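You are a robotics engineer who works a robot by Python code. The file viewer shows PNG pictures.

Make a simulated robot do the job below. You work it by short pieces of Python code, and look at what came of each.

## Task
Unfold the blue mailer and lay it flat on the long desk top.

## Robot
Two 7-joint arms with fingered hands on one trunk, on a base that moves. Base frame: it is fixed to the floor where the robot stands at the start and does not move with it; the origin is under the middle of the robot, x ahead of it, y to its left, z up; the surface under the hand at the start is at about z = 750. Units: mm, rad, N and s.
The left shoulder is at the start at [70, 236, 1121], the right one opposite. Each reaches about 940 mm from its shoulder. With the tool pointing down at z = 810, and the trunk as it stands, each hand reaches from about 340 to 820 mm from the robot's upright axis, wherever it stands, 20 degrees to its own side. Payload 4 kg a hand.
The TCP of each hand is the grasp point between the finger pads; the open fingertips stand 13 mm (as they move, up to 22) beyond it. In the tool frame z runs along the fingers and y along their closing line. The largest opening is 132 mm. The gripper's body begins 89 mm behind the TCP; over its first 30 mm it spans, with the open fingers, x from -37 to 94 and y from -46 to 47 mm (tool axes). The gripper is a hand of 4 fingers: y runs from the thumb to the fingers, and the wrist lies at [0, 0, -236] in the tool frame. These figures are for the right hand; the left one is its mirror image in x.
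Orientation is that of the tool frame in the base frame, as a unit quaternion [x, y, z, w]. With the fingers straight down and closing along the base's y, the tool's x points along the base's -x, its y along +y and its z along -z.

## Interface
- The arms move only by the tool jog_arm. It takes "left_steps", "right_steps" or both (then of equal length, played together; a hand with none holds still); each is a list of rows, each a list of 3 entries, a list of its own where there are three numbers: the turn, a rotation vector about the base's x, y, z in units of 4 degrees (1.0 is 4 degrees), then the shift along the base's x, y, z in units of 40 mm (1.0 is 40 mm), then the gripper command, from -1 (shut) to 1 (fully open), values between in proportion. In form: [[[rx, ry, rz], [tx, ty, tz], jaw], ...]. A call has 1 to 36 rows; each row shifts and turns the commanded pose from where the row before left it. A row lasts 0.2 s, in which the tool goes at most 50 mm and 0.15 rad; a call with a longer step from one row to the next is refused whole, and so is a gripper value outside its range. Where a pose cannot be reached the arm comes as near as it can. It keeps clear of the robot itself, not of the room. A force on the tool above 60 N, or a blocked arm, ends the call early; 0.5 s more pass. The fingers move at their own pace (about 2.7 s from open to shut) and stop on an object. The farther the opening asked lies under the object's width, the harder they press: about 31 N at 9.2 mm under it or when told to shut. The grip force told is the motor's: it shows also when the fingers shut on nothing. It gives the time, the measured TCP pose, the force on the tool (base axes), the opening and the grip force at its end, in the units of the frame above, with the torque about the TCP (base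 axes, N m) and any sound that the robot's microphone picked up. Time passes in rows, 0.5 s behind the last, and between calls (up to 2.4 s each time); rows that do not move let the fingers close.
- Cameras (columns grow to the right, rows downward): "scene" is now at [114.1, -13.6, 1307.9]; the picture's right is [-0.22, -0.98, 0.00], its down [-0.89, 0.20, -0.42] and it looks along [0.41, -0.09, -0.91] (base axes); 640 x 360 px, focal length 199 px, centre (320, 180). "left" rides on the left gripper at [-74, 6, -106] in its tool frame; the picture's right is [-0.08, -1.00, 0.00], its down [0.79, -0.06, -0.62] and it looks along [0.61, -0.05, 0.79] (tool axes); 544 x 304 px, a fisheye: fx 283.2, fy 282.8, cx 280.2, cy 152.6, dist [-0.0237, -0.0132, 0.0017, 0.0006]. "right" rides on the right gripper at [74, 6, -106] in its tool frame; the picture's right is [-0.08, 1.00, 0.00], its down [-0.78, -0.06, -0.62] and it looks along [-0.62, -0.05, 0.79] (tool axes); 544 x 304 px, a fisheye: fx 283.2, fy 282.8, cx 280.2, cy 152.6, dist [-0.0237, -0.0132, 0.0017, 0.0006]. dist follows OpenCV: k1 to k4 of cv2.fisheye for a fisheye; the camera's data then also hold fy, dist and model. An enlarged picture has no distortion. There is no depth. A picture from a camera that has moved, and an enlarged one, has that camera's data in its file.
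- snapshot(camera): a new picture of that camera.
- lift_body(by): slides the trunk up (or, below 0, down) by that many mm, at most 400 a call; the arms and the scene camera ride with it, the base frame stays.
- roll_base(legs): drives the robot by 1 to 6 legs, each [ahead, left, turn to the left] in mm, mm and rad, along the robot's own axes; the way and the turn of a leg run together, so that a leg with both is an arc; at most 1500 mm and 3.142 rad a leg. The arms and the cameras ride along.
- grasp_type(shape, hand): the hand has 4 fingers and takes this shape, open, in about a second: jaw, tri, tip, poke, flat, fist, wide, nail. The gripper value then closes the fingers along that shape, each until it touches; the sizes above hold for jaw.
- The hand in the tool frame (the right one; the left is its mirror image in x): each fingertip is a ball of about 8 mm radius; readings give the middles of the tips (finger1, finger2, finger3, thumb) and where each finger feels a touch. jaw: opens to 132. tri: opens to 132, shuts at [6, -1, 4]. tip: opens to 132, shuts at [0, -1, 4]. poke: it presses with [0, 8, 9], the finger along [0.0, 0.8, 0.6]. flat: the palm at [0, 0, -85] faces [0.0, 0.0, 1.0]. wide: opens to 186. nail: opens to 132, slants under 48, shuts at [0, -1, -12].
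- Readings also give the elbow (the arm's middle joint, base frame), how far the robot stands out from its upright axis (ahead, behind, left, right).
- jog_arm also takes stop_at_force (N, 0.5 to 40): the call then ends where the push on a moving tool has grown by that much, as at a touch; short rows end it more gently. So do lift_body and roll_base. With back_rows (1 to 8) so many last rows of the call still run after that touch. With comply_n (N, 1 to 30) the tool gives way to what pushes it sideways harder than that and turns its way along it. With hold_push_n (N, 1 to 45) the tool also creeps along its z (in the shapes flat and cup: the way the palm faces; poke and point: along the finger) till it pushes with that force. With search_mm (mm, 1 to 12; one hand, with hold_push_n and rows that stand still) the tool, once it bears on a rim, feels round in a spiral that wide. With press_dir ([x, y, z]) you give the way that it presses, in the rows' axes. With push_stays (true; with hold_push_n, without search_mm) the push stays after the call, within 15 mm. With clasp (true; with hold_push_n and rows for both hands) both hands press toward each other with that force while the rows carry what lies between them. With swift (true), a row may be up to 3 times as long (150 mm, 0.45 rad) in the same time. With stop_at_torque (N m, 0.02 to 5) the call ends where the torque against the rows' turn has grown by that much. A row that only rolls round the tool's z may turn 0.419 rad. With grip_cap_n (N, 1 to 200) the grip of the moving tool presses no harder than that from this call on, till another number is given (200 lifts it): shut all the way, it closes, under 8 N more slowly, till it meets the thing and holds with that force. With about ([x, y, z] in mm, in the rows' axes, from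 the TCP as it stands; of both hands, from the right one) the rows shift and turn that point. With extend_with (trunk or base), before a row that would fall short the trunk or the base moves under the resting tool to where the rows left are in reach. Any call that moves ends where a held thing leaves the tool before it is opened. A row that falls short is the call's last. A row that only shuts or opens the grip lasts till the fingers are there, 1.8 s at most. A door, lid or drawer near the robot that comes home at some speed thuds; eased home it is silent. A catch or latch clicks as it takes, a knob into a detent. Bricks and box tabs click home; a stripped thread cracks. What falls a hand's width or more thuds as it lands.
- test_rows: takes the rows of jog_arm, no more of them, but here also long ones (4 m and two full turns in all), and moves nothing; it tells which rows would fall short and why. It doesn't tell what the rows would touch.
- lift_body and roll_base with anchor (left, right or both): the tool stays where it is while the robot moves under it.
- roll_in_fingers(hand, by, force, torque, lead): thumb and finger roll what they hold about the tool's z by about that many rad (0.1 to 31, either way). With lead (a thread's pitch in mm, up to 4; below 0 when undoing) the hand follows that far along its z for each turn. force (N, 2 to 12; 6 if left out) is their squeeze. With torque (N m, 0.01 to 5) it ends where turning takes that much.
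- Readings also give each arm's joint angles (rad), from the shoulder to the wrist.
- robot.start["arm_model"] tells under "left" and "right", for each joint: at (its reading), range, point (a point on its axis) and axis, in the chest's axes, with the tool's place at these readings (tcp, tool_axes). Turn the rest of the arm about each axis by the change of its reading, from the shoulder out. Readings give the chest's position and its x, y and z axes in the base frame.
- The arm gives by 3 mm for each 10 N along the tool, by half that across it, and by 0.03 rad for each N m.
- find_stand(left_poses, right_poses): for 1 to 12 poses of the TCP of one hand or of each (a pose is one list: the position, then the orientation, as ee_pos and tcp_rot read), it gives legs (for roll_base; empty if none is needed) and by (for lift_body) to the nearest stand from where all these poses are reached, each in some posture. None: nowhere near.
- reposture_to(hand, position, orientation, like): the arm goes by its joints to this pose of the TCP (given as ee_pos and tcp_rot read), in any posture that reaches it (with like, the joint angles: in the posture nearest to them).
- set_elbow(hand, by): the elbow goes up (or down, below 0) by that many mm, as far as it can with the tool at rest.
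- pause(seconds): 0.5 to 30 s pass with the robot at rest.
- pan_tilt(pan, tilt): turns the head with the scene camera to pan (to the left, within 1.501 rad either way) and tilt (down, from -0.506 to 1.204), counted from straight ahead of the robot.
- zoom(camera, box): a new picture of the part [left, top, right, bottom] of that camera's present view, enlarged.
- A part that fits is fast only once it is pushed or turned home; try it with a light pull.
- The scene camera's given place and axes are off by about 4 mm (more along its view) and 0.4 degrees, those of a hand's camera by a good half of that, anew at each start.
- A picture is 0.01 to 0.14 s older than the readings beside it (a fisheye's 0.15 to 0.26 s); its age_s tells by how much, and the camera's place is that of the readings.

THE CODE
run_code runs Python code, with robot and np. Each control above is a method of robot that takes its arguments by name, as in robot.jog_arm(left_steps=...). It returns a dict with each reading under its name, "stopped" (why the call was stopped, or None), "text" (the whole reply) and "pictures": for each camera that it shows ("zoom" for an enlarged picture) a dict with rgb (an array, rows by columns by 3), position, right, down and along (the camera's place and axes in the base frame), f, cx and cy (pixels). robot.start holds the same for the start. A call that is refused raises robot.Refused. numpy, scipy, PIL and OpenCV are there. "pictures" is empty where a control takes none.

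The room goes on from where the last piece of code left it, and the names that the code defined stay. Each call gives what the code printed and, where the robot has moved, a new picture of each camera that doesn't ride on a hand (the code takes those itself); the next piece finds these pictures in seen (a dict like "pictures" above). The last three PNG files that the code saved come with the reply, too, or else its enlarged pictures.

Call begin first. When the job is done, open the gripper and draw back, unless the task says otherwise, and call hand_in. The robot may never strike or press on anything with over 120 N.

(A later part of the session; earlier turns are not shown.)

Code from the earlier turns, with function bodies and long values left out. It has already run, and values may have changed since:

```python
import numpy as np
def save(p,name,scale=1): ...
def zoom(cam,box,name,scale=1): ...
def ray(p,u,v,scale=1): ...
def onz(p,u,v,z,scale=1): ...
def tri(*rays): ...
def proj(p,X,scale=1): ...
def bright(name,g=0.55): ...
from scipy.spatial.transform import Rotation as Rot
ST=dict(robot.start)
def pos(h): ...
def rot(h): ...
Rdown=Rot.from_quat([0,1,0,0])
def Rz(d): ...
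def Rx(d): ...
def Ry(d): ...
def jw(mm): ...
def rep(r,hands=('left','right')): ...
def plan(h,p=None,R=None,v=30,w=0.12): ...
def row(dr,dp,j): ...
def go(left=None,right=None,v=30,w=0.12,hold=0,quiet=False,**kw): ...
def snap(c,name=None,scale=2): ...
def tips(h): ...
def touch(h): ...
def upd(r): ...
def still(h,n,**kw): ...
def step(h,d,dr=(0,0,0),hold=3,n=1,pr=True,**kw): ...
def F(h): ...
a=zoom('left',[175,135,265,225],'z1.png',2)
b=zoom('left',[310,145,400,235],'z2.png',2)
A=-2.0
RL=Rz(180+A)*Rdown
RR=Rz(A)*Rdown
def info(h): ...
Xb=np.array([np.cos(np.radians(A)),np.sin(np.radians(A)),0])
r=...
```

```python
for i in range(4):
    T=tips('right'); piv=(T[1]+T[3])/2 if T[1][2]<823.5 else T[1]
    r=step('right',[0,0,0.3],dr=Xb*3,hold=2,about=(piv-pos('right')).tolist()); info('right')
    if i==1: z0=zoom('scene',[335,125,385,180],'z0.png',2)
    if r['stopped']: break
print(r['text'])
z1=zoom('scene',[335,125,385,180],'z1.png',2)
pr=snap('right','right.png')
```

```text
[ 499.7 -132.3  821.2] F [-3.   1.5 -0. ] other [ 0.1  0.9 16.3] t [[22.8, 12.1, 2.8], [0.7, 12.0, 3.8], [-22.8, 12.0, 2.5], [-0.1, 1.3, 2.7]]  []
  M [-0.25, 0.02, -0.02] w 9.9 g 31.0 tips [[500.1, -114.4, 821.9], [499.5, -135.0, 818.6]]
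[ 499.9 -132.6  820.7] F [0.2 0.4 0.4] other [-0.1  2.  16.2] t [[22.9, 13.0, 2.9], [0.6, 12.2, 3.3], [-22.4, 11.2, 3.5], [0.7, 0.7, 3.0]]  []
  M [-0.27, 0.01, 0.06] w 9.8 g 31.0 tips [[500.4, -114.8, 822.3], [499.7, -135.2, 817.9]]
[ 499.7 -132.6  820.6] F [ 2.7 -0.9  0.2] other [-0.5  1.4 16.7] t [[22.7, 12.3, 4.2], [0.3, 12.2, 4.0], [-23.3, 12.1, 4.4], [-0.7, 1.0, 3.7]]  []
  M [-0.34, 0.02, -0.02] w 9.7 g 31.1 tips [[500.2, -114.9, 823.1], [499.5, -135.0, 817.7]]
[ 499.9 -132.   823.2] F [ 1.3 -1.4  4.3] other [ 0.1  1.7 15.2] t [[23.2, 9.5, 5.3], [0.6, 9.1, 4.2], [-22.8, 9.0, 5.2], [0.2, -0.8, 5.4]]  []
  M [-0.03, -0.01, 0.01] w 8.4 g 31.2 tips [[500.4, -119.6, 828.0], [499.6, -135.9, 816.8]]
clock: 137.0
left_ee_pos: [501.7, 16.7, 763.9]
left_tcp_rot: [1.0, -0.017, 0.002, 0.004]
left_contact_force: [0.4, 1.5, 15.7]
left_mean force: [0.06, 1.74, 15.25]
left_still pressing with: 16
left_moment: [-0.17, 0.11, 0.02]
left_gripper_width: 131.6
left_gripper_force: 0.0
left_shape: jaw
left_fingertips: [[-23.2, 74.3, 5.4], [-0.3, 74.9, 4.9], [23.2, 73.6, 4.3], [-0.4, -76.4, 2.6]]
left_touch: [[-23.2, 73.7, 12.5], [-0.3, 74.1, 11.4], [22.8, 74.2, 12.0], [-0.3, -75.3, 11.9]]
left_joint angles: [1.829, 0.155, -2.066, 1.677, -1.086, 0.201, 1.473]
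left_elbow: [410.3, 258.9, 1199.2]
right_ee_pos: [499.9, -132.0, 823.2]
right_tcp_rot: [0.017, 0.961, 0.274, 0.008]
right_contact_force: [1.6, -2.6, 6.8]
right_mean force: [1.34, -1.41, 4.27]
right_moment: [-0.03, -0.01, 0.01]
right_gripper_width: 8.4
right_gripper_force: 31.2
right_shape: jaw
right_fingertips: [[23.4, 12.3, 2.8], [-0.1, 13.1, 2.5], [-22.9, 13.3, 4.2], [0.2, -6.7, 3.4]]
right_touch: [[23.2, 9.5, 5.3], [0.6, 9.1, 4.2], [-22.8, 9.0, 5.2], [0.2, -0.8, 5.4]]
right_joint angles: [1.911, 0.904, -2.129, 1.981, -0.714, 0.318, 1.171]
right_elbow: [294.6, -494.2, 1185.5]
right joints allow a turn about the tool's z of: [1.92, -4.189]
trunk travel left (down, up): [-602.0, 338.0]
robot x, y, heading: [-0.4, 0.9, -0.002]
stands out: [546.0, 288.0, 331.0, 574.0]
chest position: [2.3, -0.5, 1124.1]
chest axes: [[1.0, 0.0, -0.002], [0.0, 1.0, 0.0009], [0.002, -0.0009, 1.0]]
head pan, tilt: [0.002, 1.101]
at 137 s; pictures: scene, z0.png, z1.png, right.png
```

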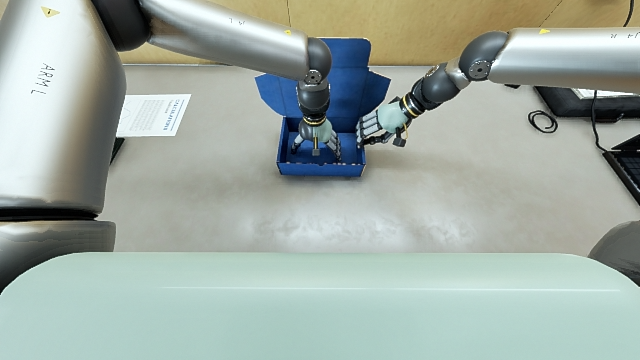

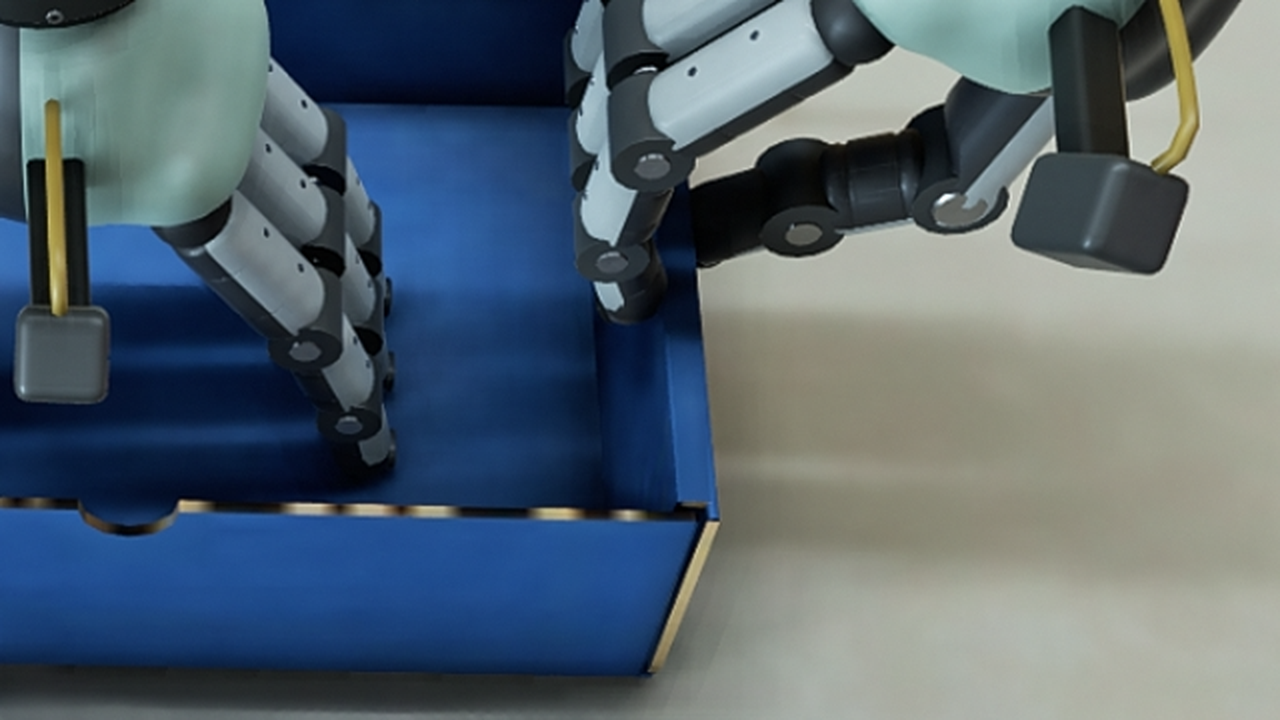

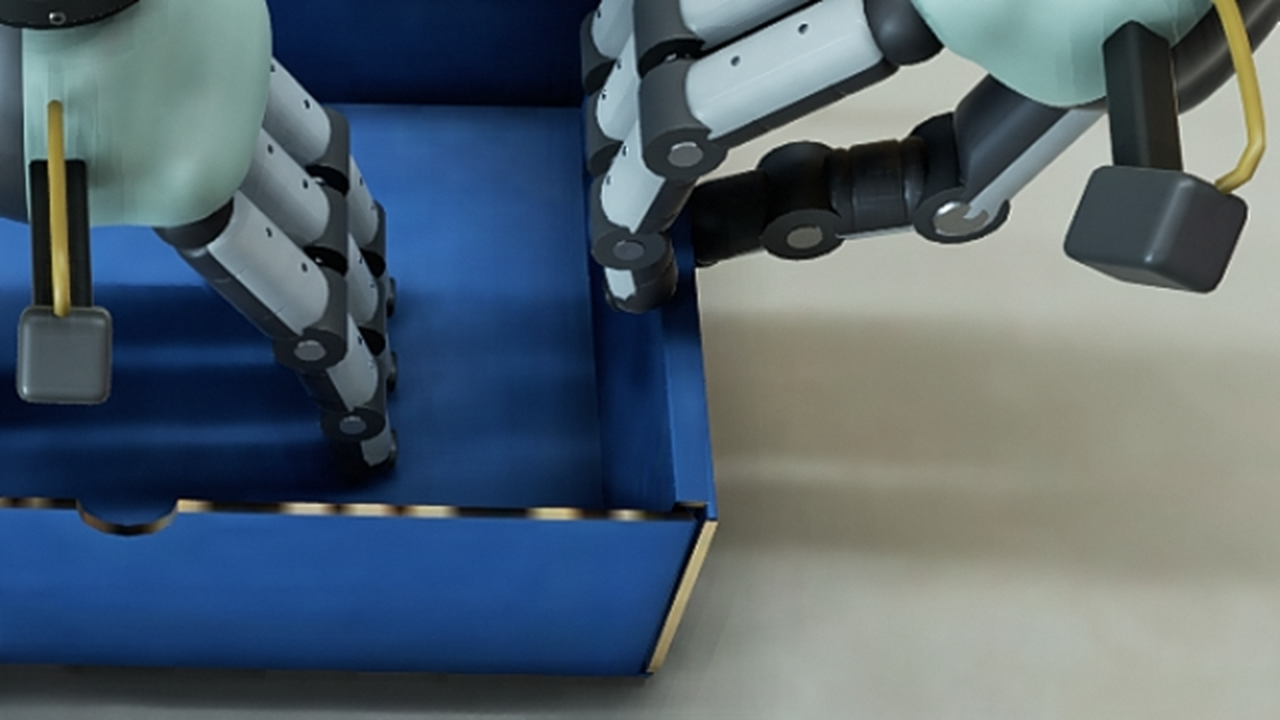

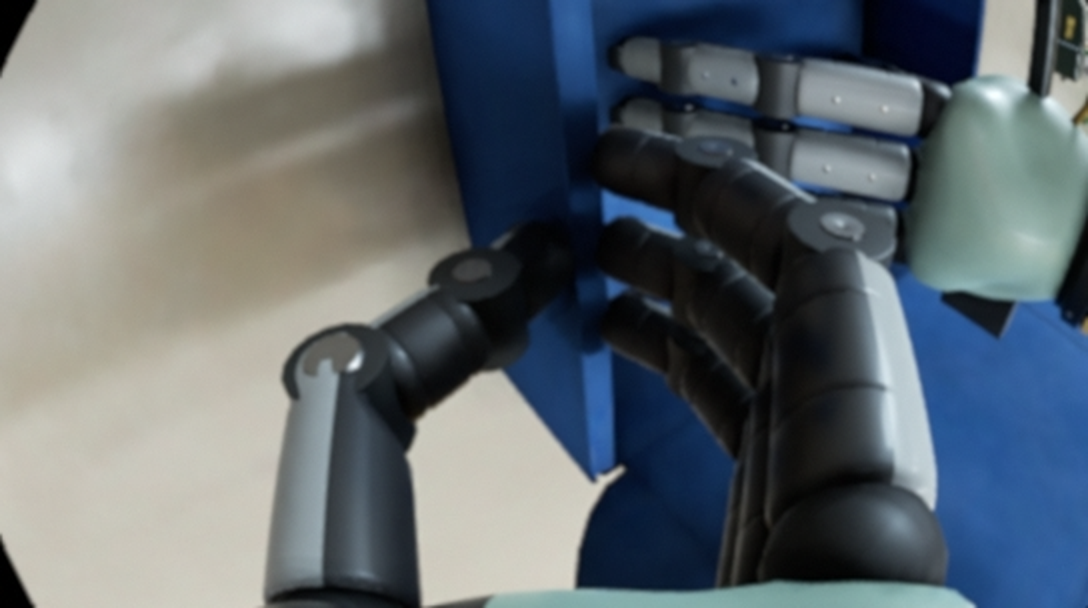

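```python
r=go(right=dict(j=jw(40)),hold=3)
r=go(right=dict(d=[0,-15,50]),v=15,quiet=True)
z1=zoom('scene',[335,125,385,180],'z1.png',2)
r=go(right=dict(p=[450,-230,920],R=RR),v=20,quiet=True)
z2=zoom('scene',[0,80,200,200],'z2.png',2)
```

```text
right p [ 498.9 -131.1  823.8] F [0.5 0.2 0. ] M [-0.06, -0.05, 0.0] w 39.9 g 0.1 y [0.03, 0.85, 0.53] z [0.02, 0.53, -0.85]
  left_touch [[-23.5, 73.4, 10.7], [-0.2, 74.2, 11.0], [22.9, 74.2, 10.1], [0.8, -76.5, 11.4]]
at 143 s; pictures: scene, z1.png, z2.png
```

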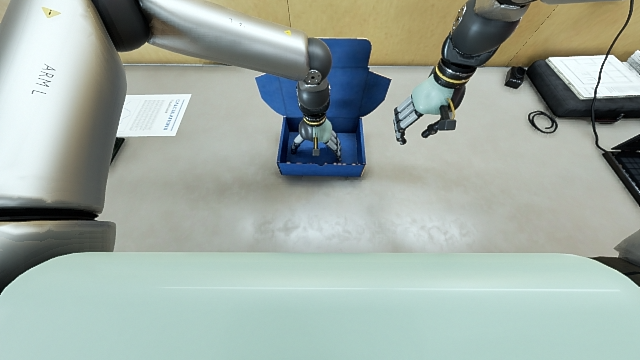

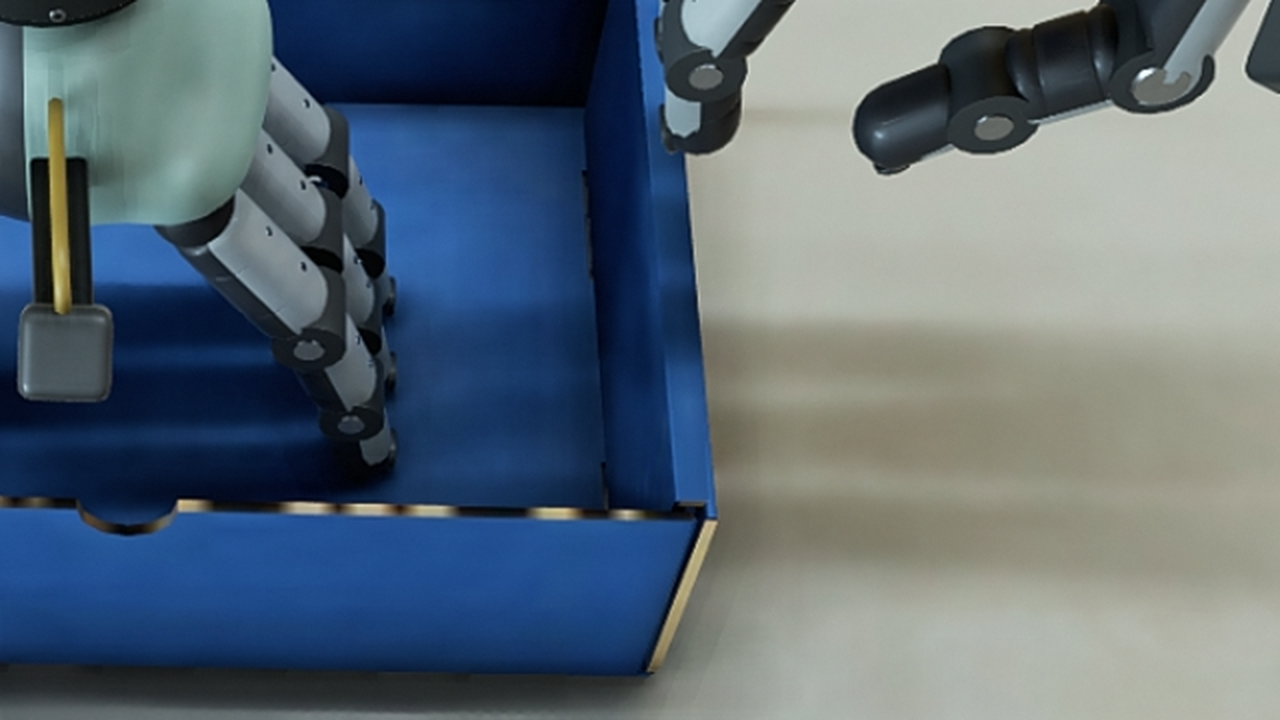

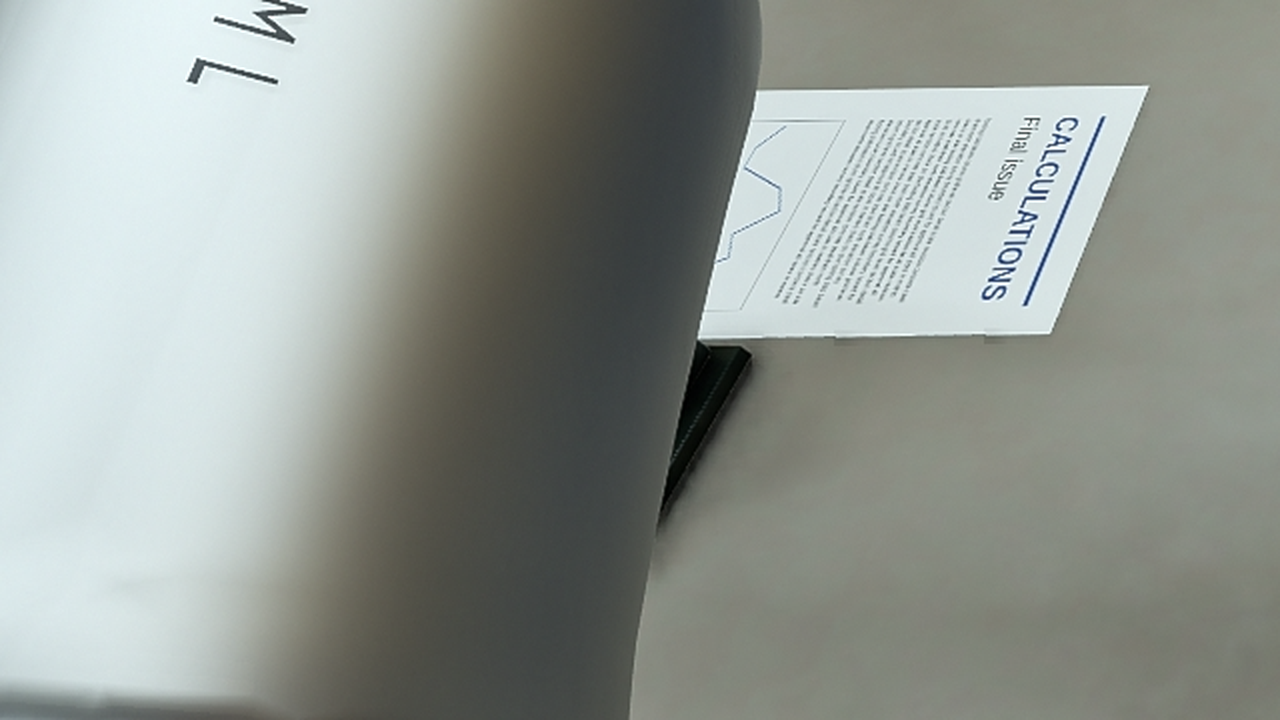

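```python
def rep(r,hands=('left','right')):
    if r.get('stopped'): print('STOPPED:',r['stopped'])
    for h in hands:
        R=rot(h).as_matrix()
        print(h,'p',pos(h),'F',F(h),'M',ST[h+'_moment'],'w',ST[h+'_gripper_width'],'g',ST[h+'_gripper_force'],'y',np.round(R[:,1],2).tolist(),'z',np.round(R[:,2],2).tolist(),'t',ST.get(h+'_touch'))
    for k in r:
        if any(s in k for s in('sound','heard','short')): print(' ',k,r[k])
def RA(deg): return Rot.from_rotvec(Xb*np.radians(deg))
r=go(left=dict(d=[0,0,8]),v=5,quiet=True)
r=go(left=dict(p=[500,2,770],R=RL),v=8,quiet=True)
r=go(left=dict(d=[0,0,-10]),v=2,stop_at_force=3,quiet=True)
r=still('left',8,hold_push_n=32,push_stays=True);rep(r,['left'])
r=go(right=dict(p=[500,-128,860],R=RA(12)*RR,j=jw(40)),v=15,quiet=True)
r=go(right=dict(p=[500,-128,814]),v=10,hold=2)
r=go(right=dict(j=-1),hold=4)
info('right')
for i in range(8):
    r=step('right',[0,-0.3,1.8],dr=Xb*2,hold=2); info('right')
    if r['stopped'] or tips('right')[1][2]>819: break
z1=zoom('scene',[335,125,385,180],'z1.png',2)
```

```text
left p [501.7   1.3 763.6] F [-2.2  2.  26.6] M [-0.14, 0.02, -0.03] w 131.8 g 0.1 y [-0.04, -1.0, 0.01] z [-0.0, -0.01, -1.0] t [[-23.6, 75.4, 11.3], [0.2, 75.4, 10.7], [22.7, 76.8, 10.9], [0.3, -76.7, 10.3]]
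right p [ 501.1 -127.4  814.7] F [-0.1  0.1 -0.2] M [0.02, 0.01, 0.01] w 39.9 g 0.1 y [0.03, 0.98, 0.21] z [0.01, 0.21, -0.98] t None
right p [ 500.9 -126.6  814. ] F [0.1 1.1 0.2] M [0.01, 0.0, -0.03] w 6.0 g 31.5 y [0.03, 0.98, 0.21] z [0.01, 0.21, -0.98] t [[22.8, 5.4, 3.6], [0.2, 6.1, 4.2], [-22.9, 5.5, 3.7], [0.9, -3.5, 4.6]]
  M [0.01, 0.0, -0.03] w 6.0 g 31.5 tips [[501.1, -115.0, 812.2], [500.5, -135.2, 809.0]]
[ 500.8 -126.8  814.1] F [ 0.9  3.2 -3.3] other [-3.6  4.  31.9] t [[23.0, 5.2, 4.0], [-0.5, 6.2, 4.3], [-23.5, 5.5, 3.8], [-0.3, -4.4, 3.6]]  []
  M [-0.03, -0.01, 0.03] w 6.0 g 30.9 tips [[501.0, -115.1, 812.7], [500.5, -135.7, 809.4]]
[ 500.9 -128.1  814.2] F [-0.2  3.5 -5.1] other [-3.4  3.1 32.5] t [[23.4, 6.4, 3.7], [-0.3, 6.1, 3.6], [-23.1, 5.7, 4.3], [0.3, -3.6, 3.8]]  []
  M [-0.06, -0.02, -0.01] w 5.6 g 30.8 tips [[501.1, -116.4, 813.2], [500.6, -136.9, 809.2]]
[ 500.6 -128.4  814.4] F [  3.8   3.9 -10.6] other [-4.9  3.2 33.3] t [[23.2, 5.6, 4.1], [-0.2, 5.8, 3.9], [-22.8, 5.6, 3.9], [0.1, -3.7, 4.0]]  []
  M [-0.11, 0.0, -0.02] w 5.7 g 30.6 tips [[500.8, -116.6, 813.7], [500.3, -137.0, 809.2]]
[ 500.6 -129.2  814.9] F [  2.6   2.7 -14.3] other [-4.2  1.4 32.6] t [[22.4, 6.2, 3.6], [0.3, 5.8, 4.1], [-23.1, 5.8, 3.2], [0.3, -4.1, 3.8]]  []
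  M [-0.13, -0.1, -0.06] w 5.4 g 31.2 tips [[500.8, -117.1, 813.1], [500.3, -137.6, 809.4]]
[ 499.9 -130.4  815.9] F [  4.3   3.2 -16.2] other [-4.5  1.2 33.1] t [[23.4, 5.7, 3.5], [-0.2, 5.5, 3.5], [-23.3, 7.6, 3.4], [-0.2, -3.6, 3.8]]  []
  M [-0.21, -0.03, -0.01] w 5.4 g 30.9 tips [[500.2, -118.3, 814.6], [499.5, -138.6, 810.1]]
[ 500.2 -130.5  816.2] F [  2.5   2.  -17.1] other [-4.3  1.4 33. ] t [[23.3, 6.8, 4.6], [0.7, 7.4, 3.5], [-23.0, 6.4, 4.6], [0.6, -3.8, 5.8]]  []
  M [-0.25, 0.0, 0.0] w 5.4 g 31.3 tips [[500.4, -118.3, 815.2], [499.9, -138.5, 810.1]]
[ 499.1 -129.9  817.2] F [  2.4   3.4 -20.4] other [-3.7  0.9 34.1] t [[23.1, 6.8, 4.2], [0.0, 6.9, 4.3], [-23.8, 6.3, 4.6], [-0.7, -4.5, 4.4]]  []
  M [-0.28, -0.05, -0.02] w 5.4 g 31.1 tips [[500.6, -116.7, 816.9], [498.7, -137.7, 810.9]]
[ 500.3 -130.3  818.5] F [  3.4   2.1 -20.8] other [-4.3  1.3 34.2] t [[23.5, 6.6, 3.8], [0.3, 5.9, 4.2], [-23.7, 7.6, 4.0], [-0.8, -3.6, 5.8]]  []
  M [-0.3, -0.01, 0.01] w 5.4 g 30.5 tips [[501.8, -117.1, 818.7], [500.0, -137.9, 811.9]]
at 163 s; pictures: scene, z1.png
```

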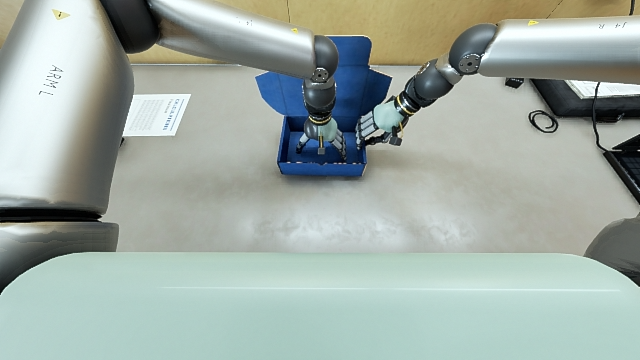

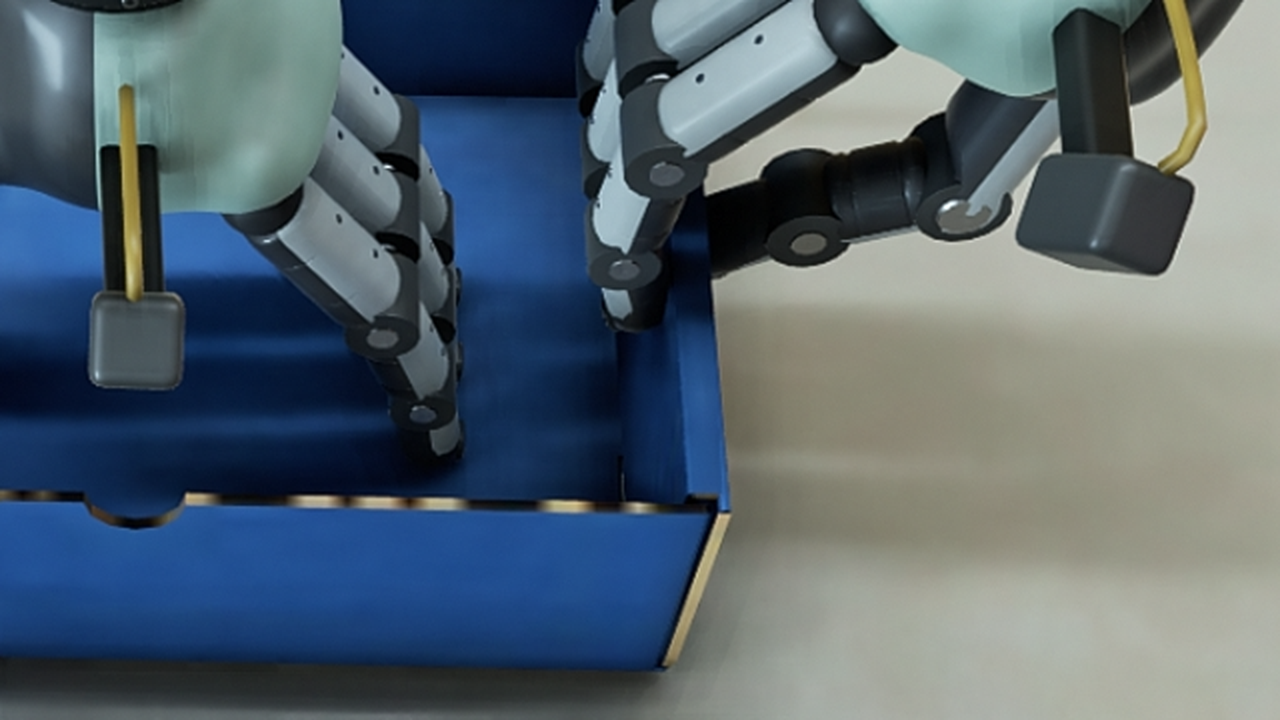

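```python
for i in range(6):
    r=step('right',[0,-0.6,1.2],hold=2); info('right'); print('  L',pos('left'),ST.get('left_touch'))
    if i==1: z0=zoom('scene',[335,125,385,180],'z0.png',2)
    if r['stopped'] or F('right')[2]>-8: break
z1=zoom('scene',[335,125,385,180],'z1.png',2)
```

```text
[ 499.9 -130.6  818.9] F [  2.8   3.5 -20.9] other [-3.5  0.5 33.3] t [[23.0, 7.0, 3.9], [-0.2, 6.8, 3.5], [-22.1, 6.9, 4.3], [0.2, -4.3, 4.9]]  []
  M [-0.33, -0.01, -0.03] w 5.4 g 31.2 tips [[501.4, -117.4, 819.1], [499.6, -138.2, 812.3]]
  L [502.2  -2.  765.8] [[-22.8, 75.9, 10.1], [-0.5, 76.8, 11.8], [23.3, 77.0, 11.0], [-0.7, -74.7, 11.9]]
[ 498.9 -130.1  819.6] F [  3.5   3.9 -21.9] other [-3.4  0.1 33.2] t [[22.9, 6.5, 4.0], [0.4, 7.0, 4.1], [-23.0, 7.1, 4.3], [0.3, -3.4, 4.7]]  []
  M [-0.33, 0.05, -0.04] w 5.4 g 30.8 tips [[500.4, -116.9, 819.8], [498.6, -137.7, 813.0]]
  L [502.1  -2.6 765.8] [[-23.8, 78.2, 11.7], [-0.3, 75.2, 11.0], [23.0, 76.0, 11.1], [-0.1, -75.2, 10.7]]
[ 498.5 -130.5  820.5] F [  3.4   5.  -23.3] other [-3.7 -0.6 34.5] t [[22.9, 6.8, 3.9], [0.0, 6.4, 4.1], [-22.3, 6.9, 3.6], [-1.0, -4.4, 5.3]]  []
  M [-0.35, 0.04, -0.06] w 5.4 g 31.2 tips [[500.0, -117.3, 820.7], [498.2, -138.1, 813.9]]
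  L [502.6  -2.5 767.1] [[-23.0, 75.9, 11.5], [0.2, 76.9, 11.2], [24.1, 76.7, 11.1], [0.6, -74.8, 10.5]]
[ 499.6 -131.3  822.6] F [  2.6   5.4 -23.2] other [-3.7 -1.1 34. ] t [[23.0, 7.2, 4.3], [0.8, 6.5, 4.2], [-22.9, 7.7, 4.1], [0.2, -2.9, 5.2]]  []
  M [-0.32, 0.0, -0.02] w 5.3 g 30.9 tips [[501.1, -118.1, 822.8], [499.3, -138.9, 816.0]]
  L [503.6  -0.8 766.6] [[-22.9, 76.4, 10.7], [0.0, 77.0, 11.5], [23.0, 75.6, 11.2], [-0.7, -75.2, 10.9]]
[ 500.3 -131.7  824.6] F [  2.1   5.9 -23.1] other [-2.5 -1.6 32.9] t [[23.0, 6.9, 4.0], [0.3, 7.8, 3.8], [-23.2, 7.5, 4.2], [-0.3, -3.9, 4.8]]  []
  M [-0.35, -0.02, -0.02] w 5.3 g 31.0 tips [[501.7, -118.5, 824.8], [500.0, -139.3, 818.0]]
  L [503.8  -1.2 767.1] [[-23.4, 76.7, 11.4], [0.2, 76.8, 11.0], [22.6, 77.5, 10.7], [0.1, -77.3, 10.5]]
[ 498.8 -131.4  824.6] F [  1.8   6.9 -23.4] other [-2.7 -3.  33.2] t [[23.4, 9.0, 4.2], [0.2, 7.8, 4.2], [-23.1, 8.2, 3.8], [0.2, -3.9, 5.1]]  []
  M [-0.33, 0.03, -0.01] w 5.3 g 30.8 tips [[500.2, -118.2, 824.8], [498.5, -137.9, 818.0]]
  L [502.9  -3.4 767.3] [[-22.9, 77.5, 11.1], [-0.3, 75.7, 11.3], [22.4, 77.2, 11.7], [0.5, -74.7, 10.7]]
at 168 s; pictures: scene, z0.png, z1.png
```

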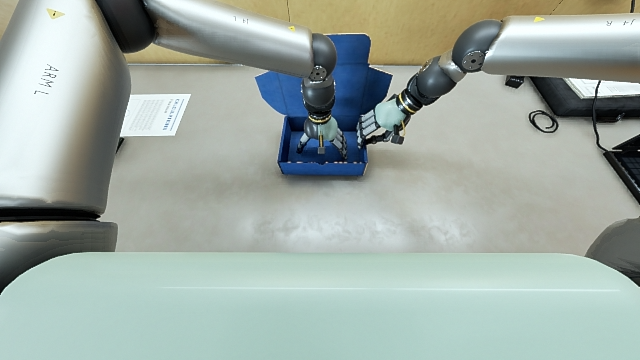

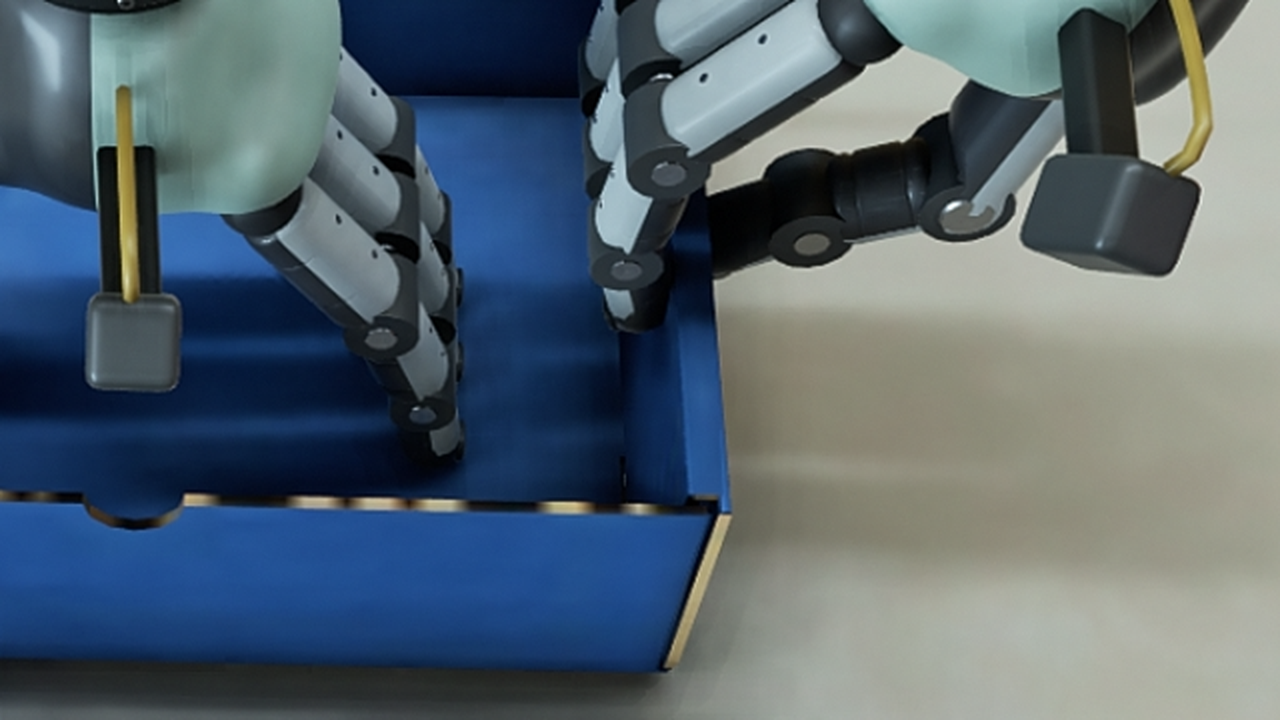

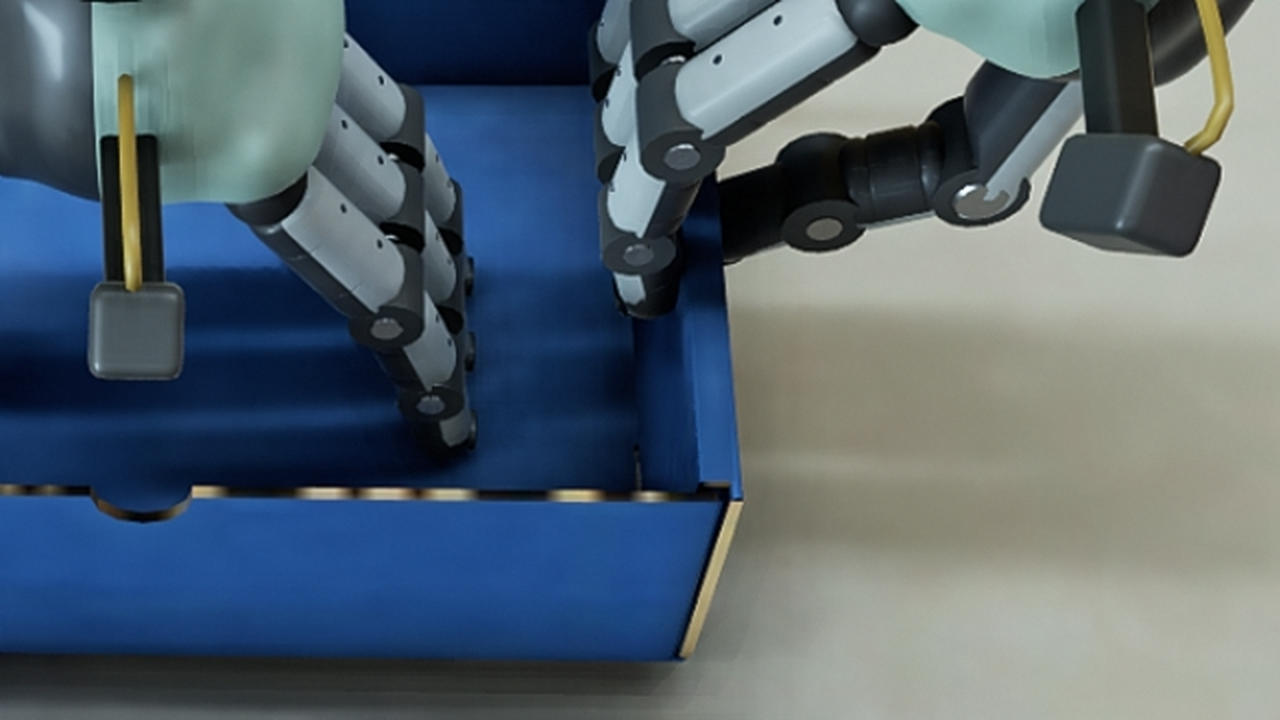

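```python
r=step('right',[0,0.5,-4],hold=2); info('right'); print('  L',pos('left'))
for i in range(7):
    T=tips('right'); piv=(T[1]+T[3])/2
    r=step('right',[0,0,0.0],dr=Xb*3,hold=2,about=(piv-pos('right')).tolist()); info('right'); print('  L',pos('left'))
    if i==3: z0=zoom('scene',[335,125,385,180],'z0.png',2)
    if r['stopped'] or F('right')[2]>-5: break
z1=zoom('scene',[335,125,385,180],'z1.png',2)
pr=snap('right','right.png')
```

```text
[ 499.1 -133.1  822. ] F [  2.4   5.5 -20.8] other [-2.2 -4.3 30. ] t [[22.7, 6.6, 3.6], [-0.1, 7.2, 3.4], [-23.3, 7.4, 4.0], [0.3, -3.8, 5.1]]  []
  M [-0.29, 0.04, -0.02] w 5.4 g 30.6 tips [[500.6, -119.9, 822.2], [498.8, -139.6, 815.4]]
  L [502.2  -3.  767.4]
[ 498.8 -133.4  821.5] F [  2.6   5.  -21.5] other [-2.  -4.1 30.6] t [[23.3, 7.7, 4.1], [0.4, 7.9, 4.3], [-23.2, 7.7, 4.8], [-0.4, -4.1, 5.1]]  []
  M [-0.36, 0.0, -0.03] w 5.3 g 30.8 tips [[499.8, -119.4, 820.2], [498.5, -139.6, 814.6]]
  L [502.   -3.2 767.3]
[ 497.4 -133.1  821.4] F [  2.8   5.6 -21.7] other [-2.3 -4.6 31.1] t [[22.6, 8.1, 4.8], [0.0, 8.0, 4.1], [-23.0, 8.1, 4.3], [-0.1, -4.6, 4.9]]  []
  M [-0.45, 0.03, 0.01] w 5.4 g 31.0 tips [[497.4, -118.4, 822.6], [497.1, -139.9, 815.5]]
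  L [501.9  -3.  767.5]
[ 497.6 -133.6  820.8] F [  3.5   4.6 -22.1] other [-3.  -3.8 31.5] t [[22.5, 8.8, 4.6], [-0.1, 9.1, 3.9], [-23.6, 9.3, 4.2], [-0.1, -3.8, 4.9]]  []
  M [-0.52, 0.01, -0.01] w 5.6 g 30.6 tips [[497.5, -119.0, 822.8], [497.3, -140.0, 814.5]]
  L [501.8  -2.9 767.2]
[ 497.5 -134.1  820.4] F [  2.9   4.5 -22. ] other [-2.6 -4.4 30.6] t [[23.1, 9.3, 2.8], [-0.4, 9.2, 2.8], [-22.6, 10.0, 2.8], [0.3, -5.9, 6.8]]  []
  M [-0.76, 0.0, -0.01] w 6.1 g 30.6 tips [[497.5, -119.5, 823.0], [497.2, -140.3, 813.9]]
  L [501.7  -3.1 767.4]
[ 498.2 -134.4  819.4] F [  2.    4.  -23.1] other [-2.3 -3.9 30.4] t [[23.4, 11.4, 2.5], [0.1, 11.5, 1.4], [-23.0, 10.8, 2.3], [0.8, -8.0, 8.7]]  []
  M [-1.04, -0.01, 0.0] w 6.4 g 31.1 tips [[498.2, -120.0, 822.6], [497.9, -140.3, 812.6]]
  L [501.9  -2.6 767.2]
[ 497.7 -135.3  818.6] F [  2.6   3.5 -23.6] other [-2.5 -4.3 30. ] t [[23.0, 12.2, 1.7], [-0.1, 12.0, 1.2], [-23.2, 13.0, 2.3], [-0.2, -8.4, 10.1]]  []
  M [-1.36, 0.0, -0.01] w 6.6 g 31.0 tips [[498.6, -119.3, 822.3], [497.7, -141.7, 811.7]]
  L [503.5  -3.1 766. ]
[ 498.7 -136.   817.8] F [  3.2   4.  -24.1] other [-2.7 -5.8 31. ] t [[23.2, 13.5, 1.7], [-0.5, 13.6, 1.9], [-22.8, 14.3, 1.9], [-0.1, -9.6, 9.4]]  []
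  M [-1.61, -0.01, -0.02] w 7.1 g 31.5 tips [[499.6, -120.2, 822.1], [498.7, -142.2, 810.7]]
  L [503.3  -2.7 765.8]
at 175 s; pictures: scene, z0.png, z1.png, right.png
```

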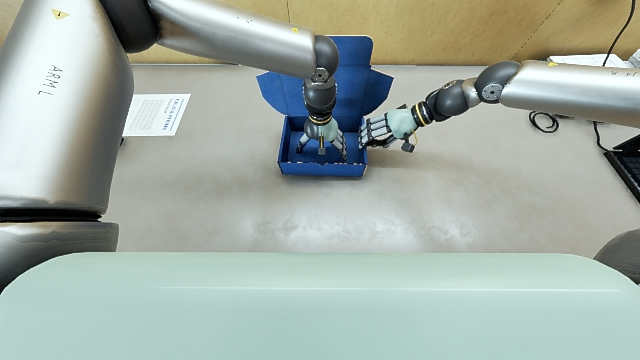

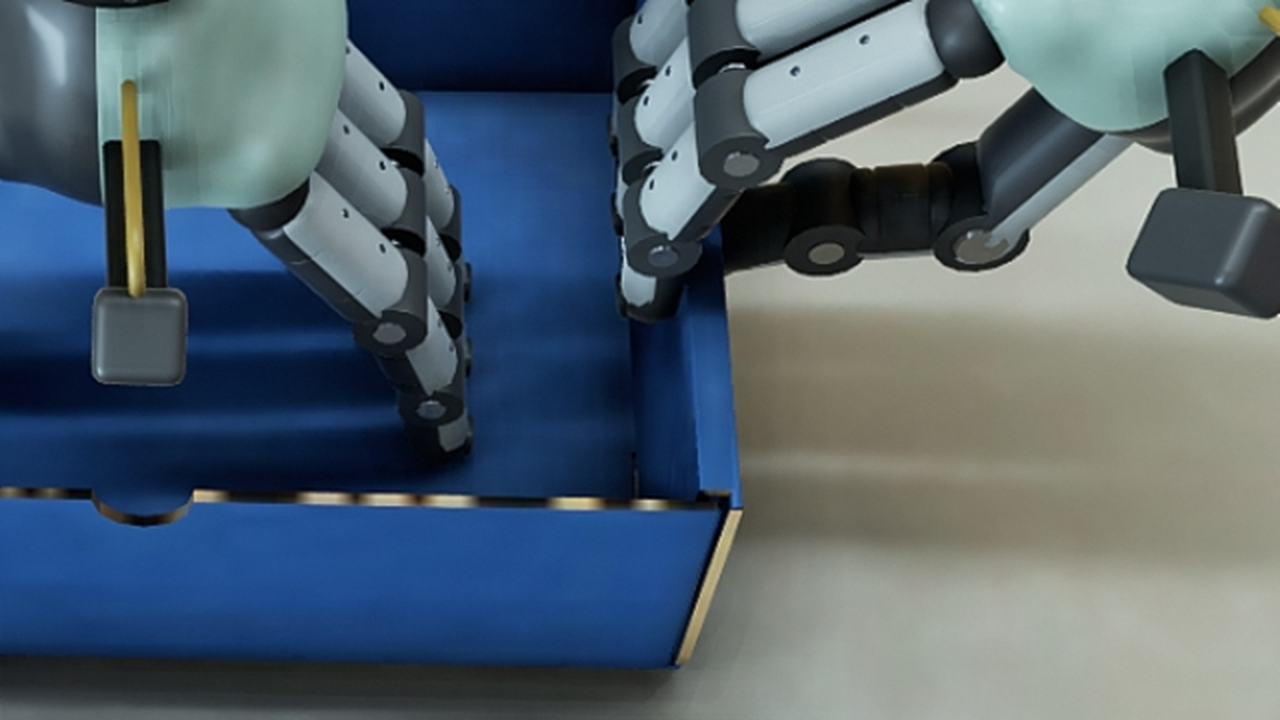

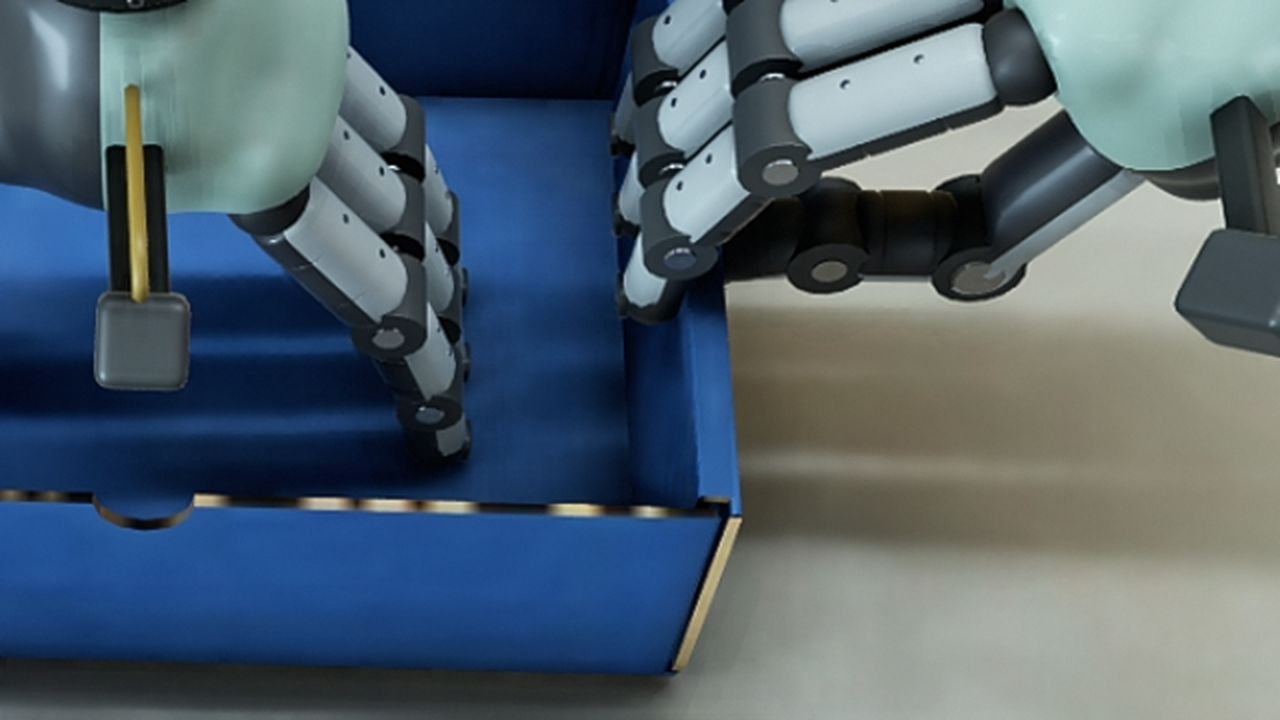

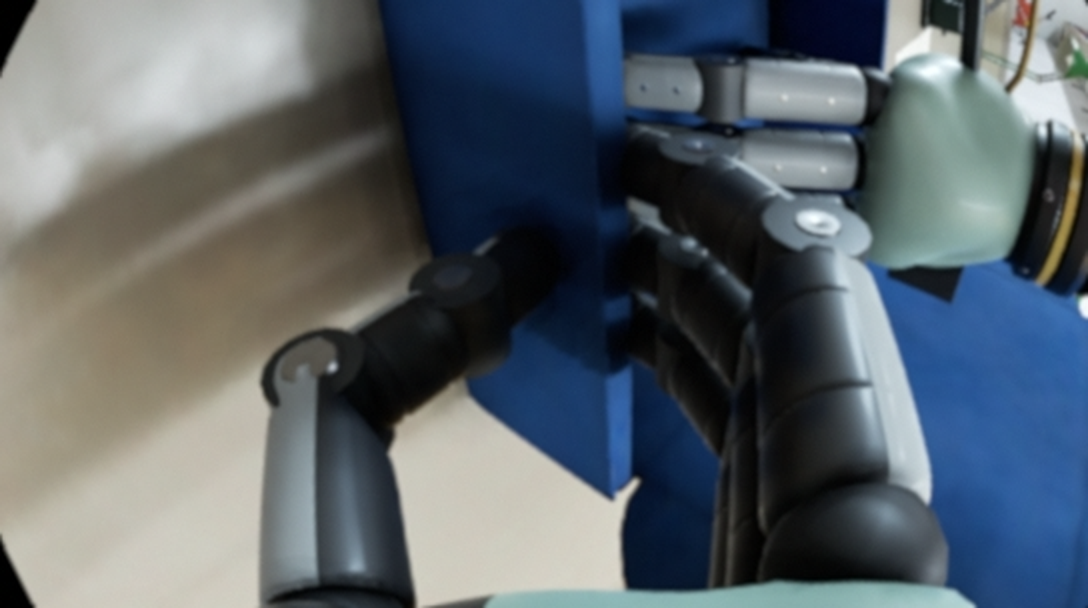

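```python
T=tips('right'); piv=(T[1]+T[3])/2
r=step('right',[0,0,-5],dr=-Xb*15,n=4,hold=2,about=(piv-pos('right')).tolist()); info('right')
r=go(right=dict(j=jw(45)),hold=4)
r=go(right=dict(d=[0,0,15],R=RA(15)*RR),v=15,quiet=True)
r=go(right=dict(d=[0,-5,50]),v=15,quiet=True)
r=go(left=dict(d=[0,0,15]),v=5)
z1=zoom('scene',[260,100,400,185],'z1.png',2)
```

```text
[ 499.5 -133.3  819.8] F [  0.5   0.8 -20.2] other [-0.9 -3.4 32.5] t [[22.7, 7.4, 3.9], [-0.5, 6.6, 4.1], [-23.6, 6.8, 3.4], [-0.2, -5.8, 4.1]]  []
  M [-0.28, 0.02, -0.01] w 7.1 g 31.0 tips [[500.2, -120.4, 819.4], [499.3, -141.0, 813.6]]
right p [ 499.2 -133.2  820.1] F [ 0.1 -0.2 -2.7] M [0.0, -0.01, -0.01] w 43.3 g 0.1 y [0.03, 0.83, 0.56] z [0.01, 0.56, -0.83] t None
left p [500.8   0.7 766. ] F [ 1.8 -0.3  2.7] M [0.06, 0.0, 0.03] w 131.0 g 0.0 y [-0.04, -1.0, -0.0] z [0.0, 0.0, -1.0] t [[-22.7, 73.0, 13.6], [-0.5, 71.8, 13.2], None, [-0.6, -72.5, 12.6]]
at 184 s; pictures: scene, z1.png
```

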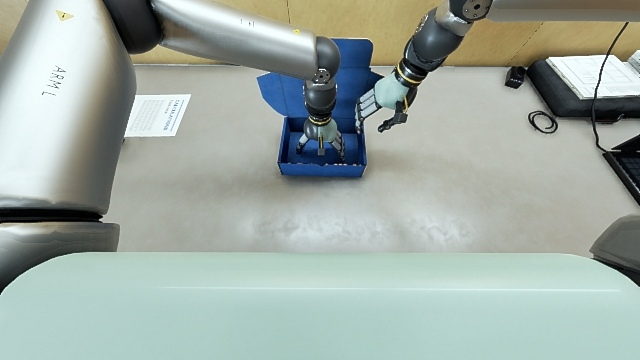

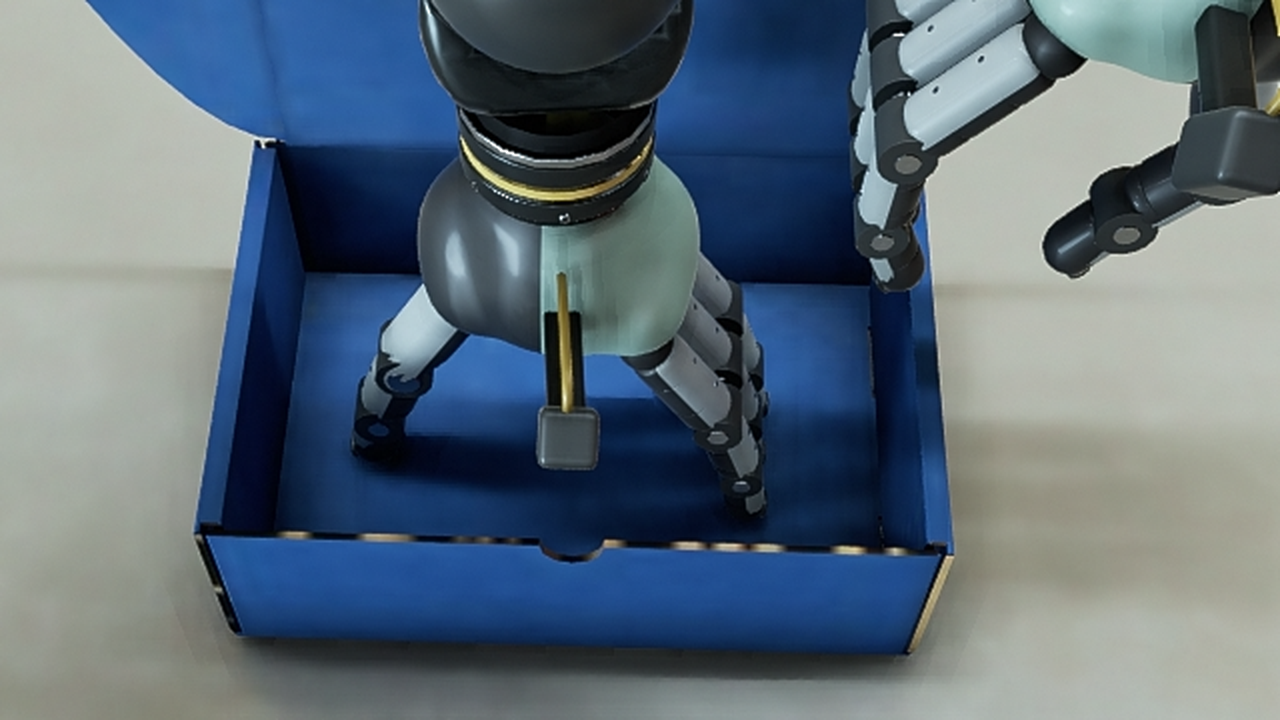

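```python
print([onz(z1,*a,825,2) for a in [(195,532),(954,556),(255,141)]])
r=go(left=dict(d=[0,0,12]),v=5,quiet=True)
r=go(left=dict(p=[535,15,775],R=RL),right=dict(p=[420,-140,900],R=Rz(88)*Rdown,j=jw(40)),v=10,w=0.1,quiet=True)
r=go(left=dict(d=[0,0,-14]),v=2,stop_at_force=3,quiet=True)
r=still('left',6,hold_push_n=20,push_stays=True);rep(r,['left'])
r=go(right=dict(p=[413,-75,860]),v=15,hold=2)
pr=snap('right','right.png')
```

```text
[array([420.2, 122.1, 825. ]), array([ 411. , -134.7,  825. ]), array([597.3, 116.2, 825. ])]
left p [532.6  14.2 763.6] F [-0.2  1.7 15.7] M [-0.19, 0.07, 0.03] w 132.1 g 0.1 y [-0.03, -1.0, 0.01] z [-0.0, -0.01, -1.0] t [[-23.0, 74.4, 10.8], [0.3, 74.1, 11.0], [23.2, 73.9, 11.2], [0.2, -76.9, 10.0]]
right p [415.3 -75.3 859.3] F [ 0.2  0.1 -0.2] M [0.02, -0.01, -0.01] w 39.1 g 0.2 y [-1.0, 0.04, -0.0] z [0.0, -0.0, -1.0] t None
at 196 s; pictures: scene, right.png
```

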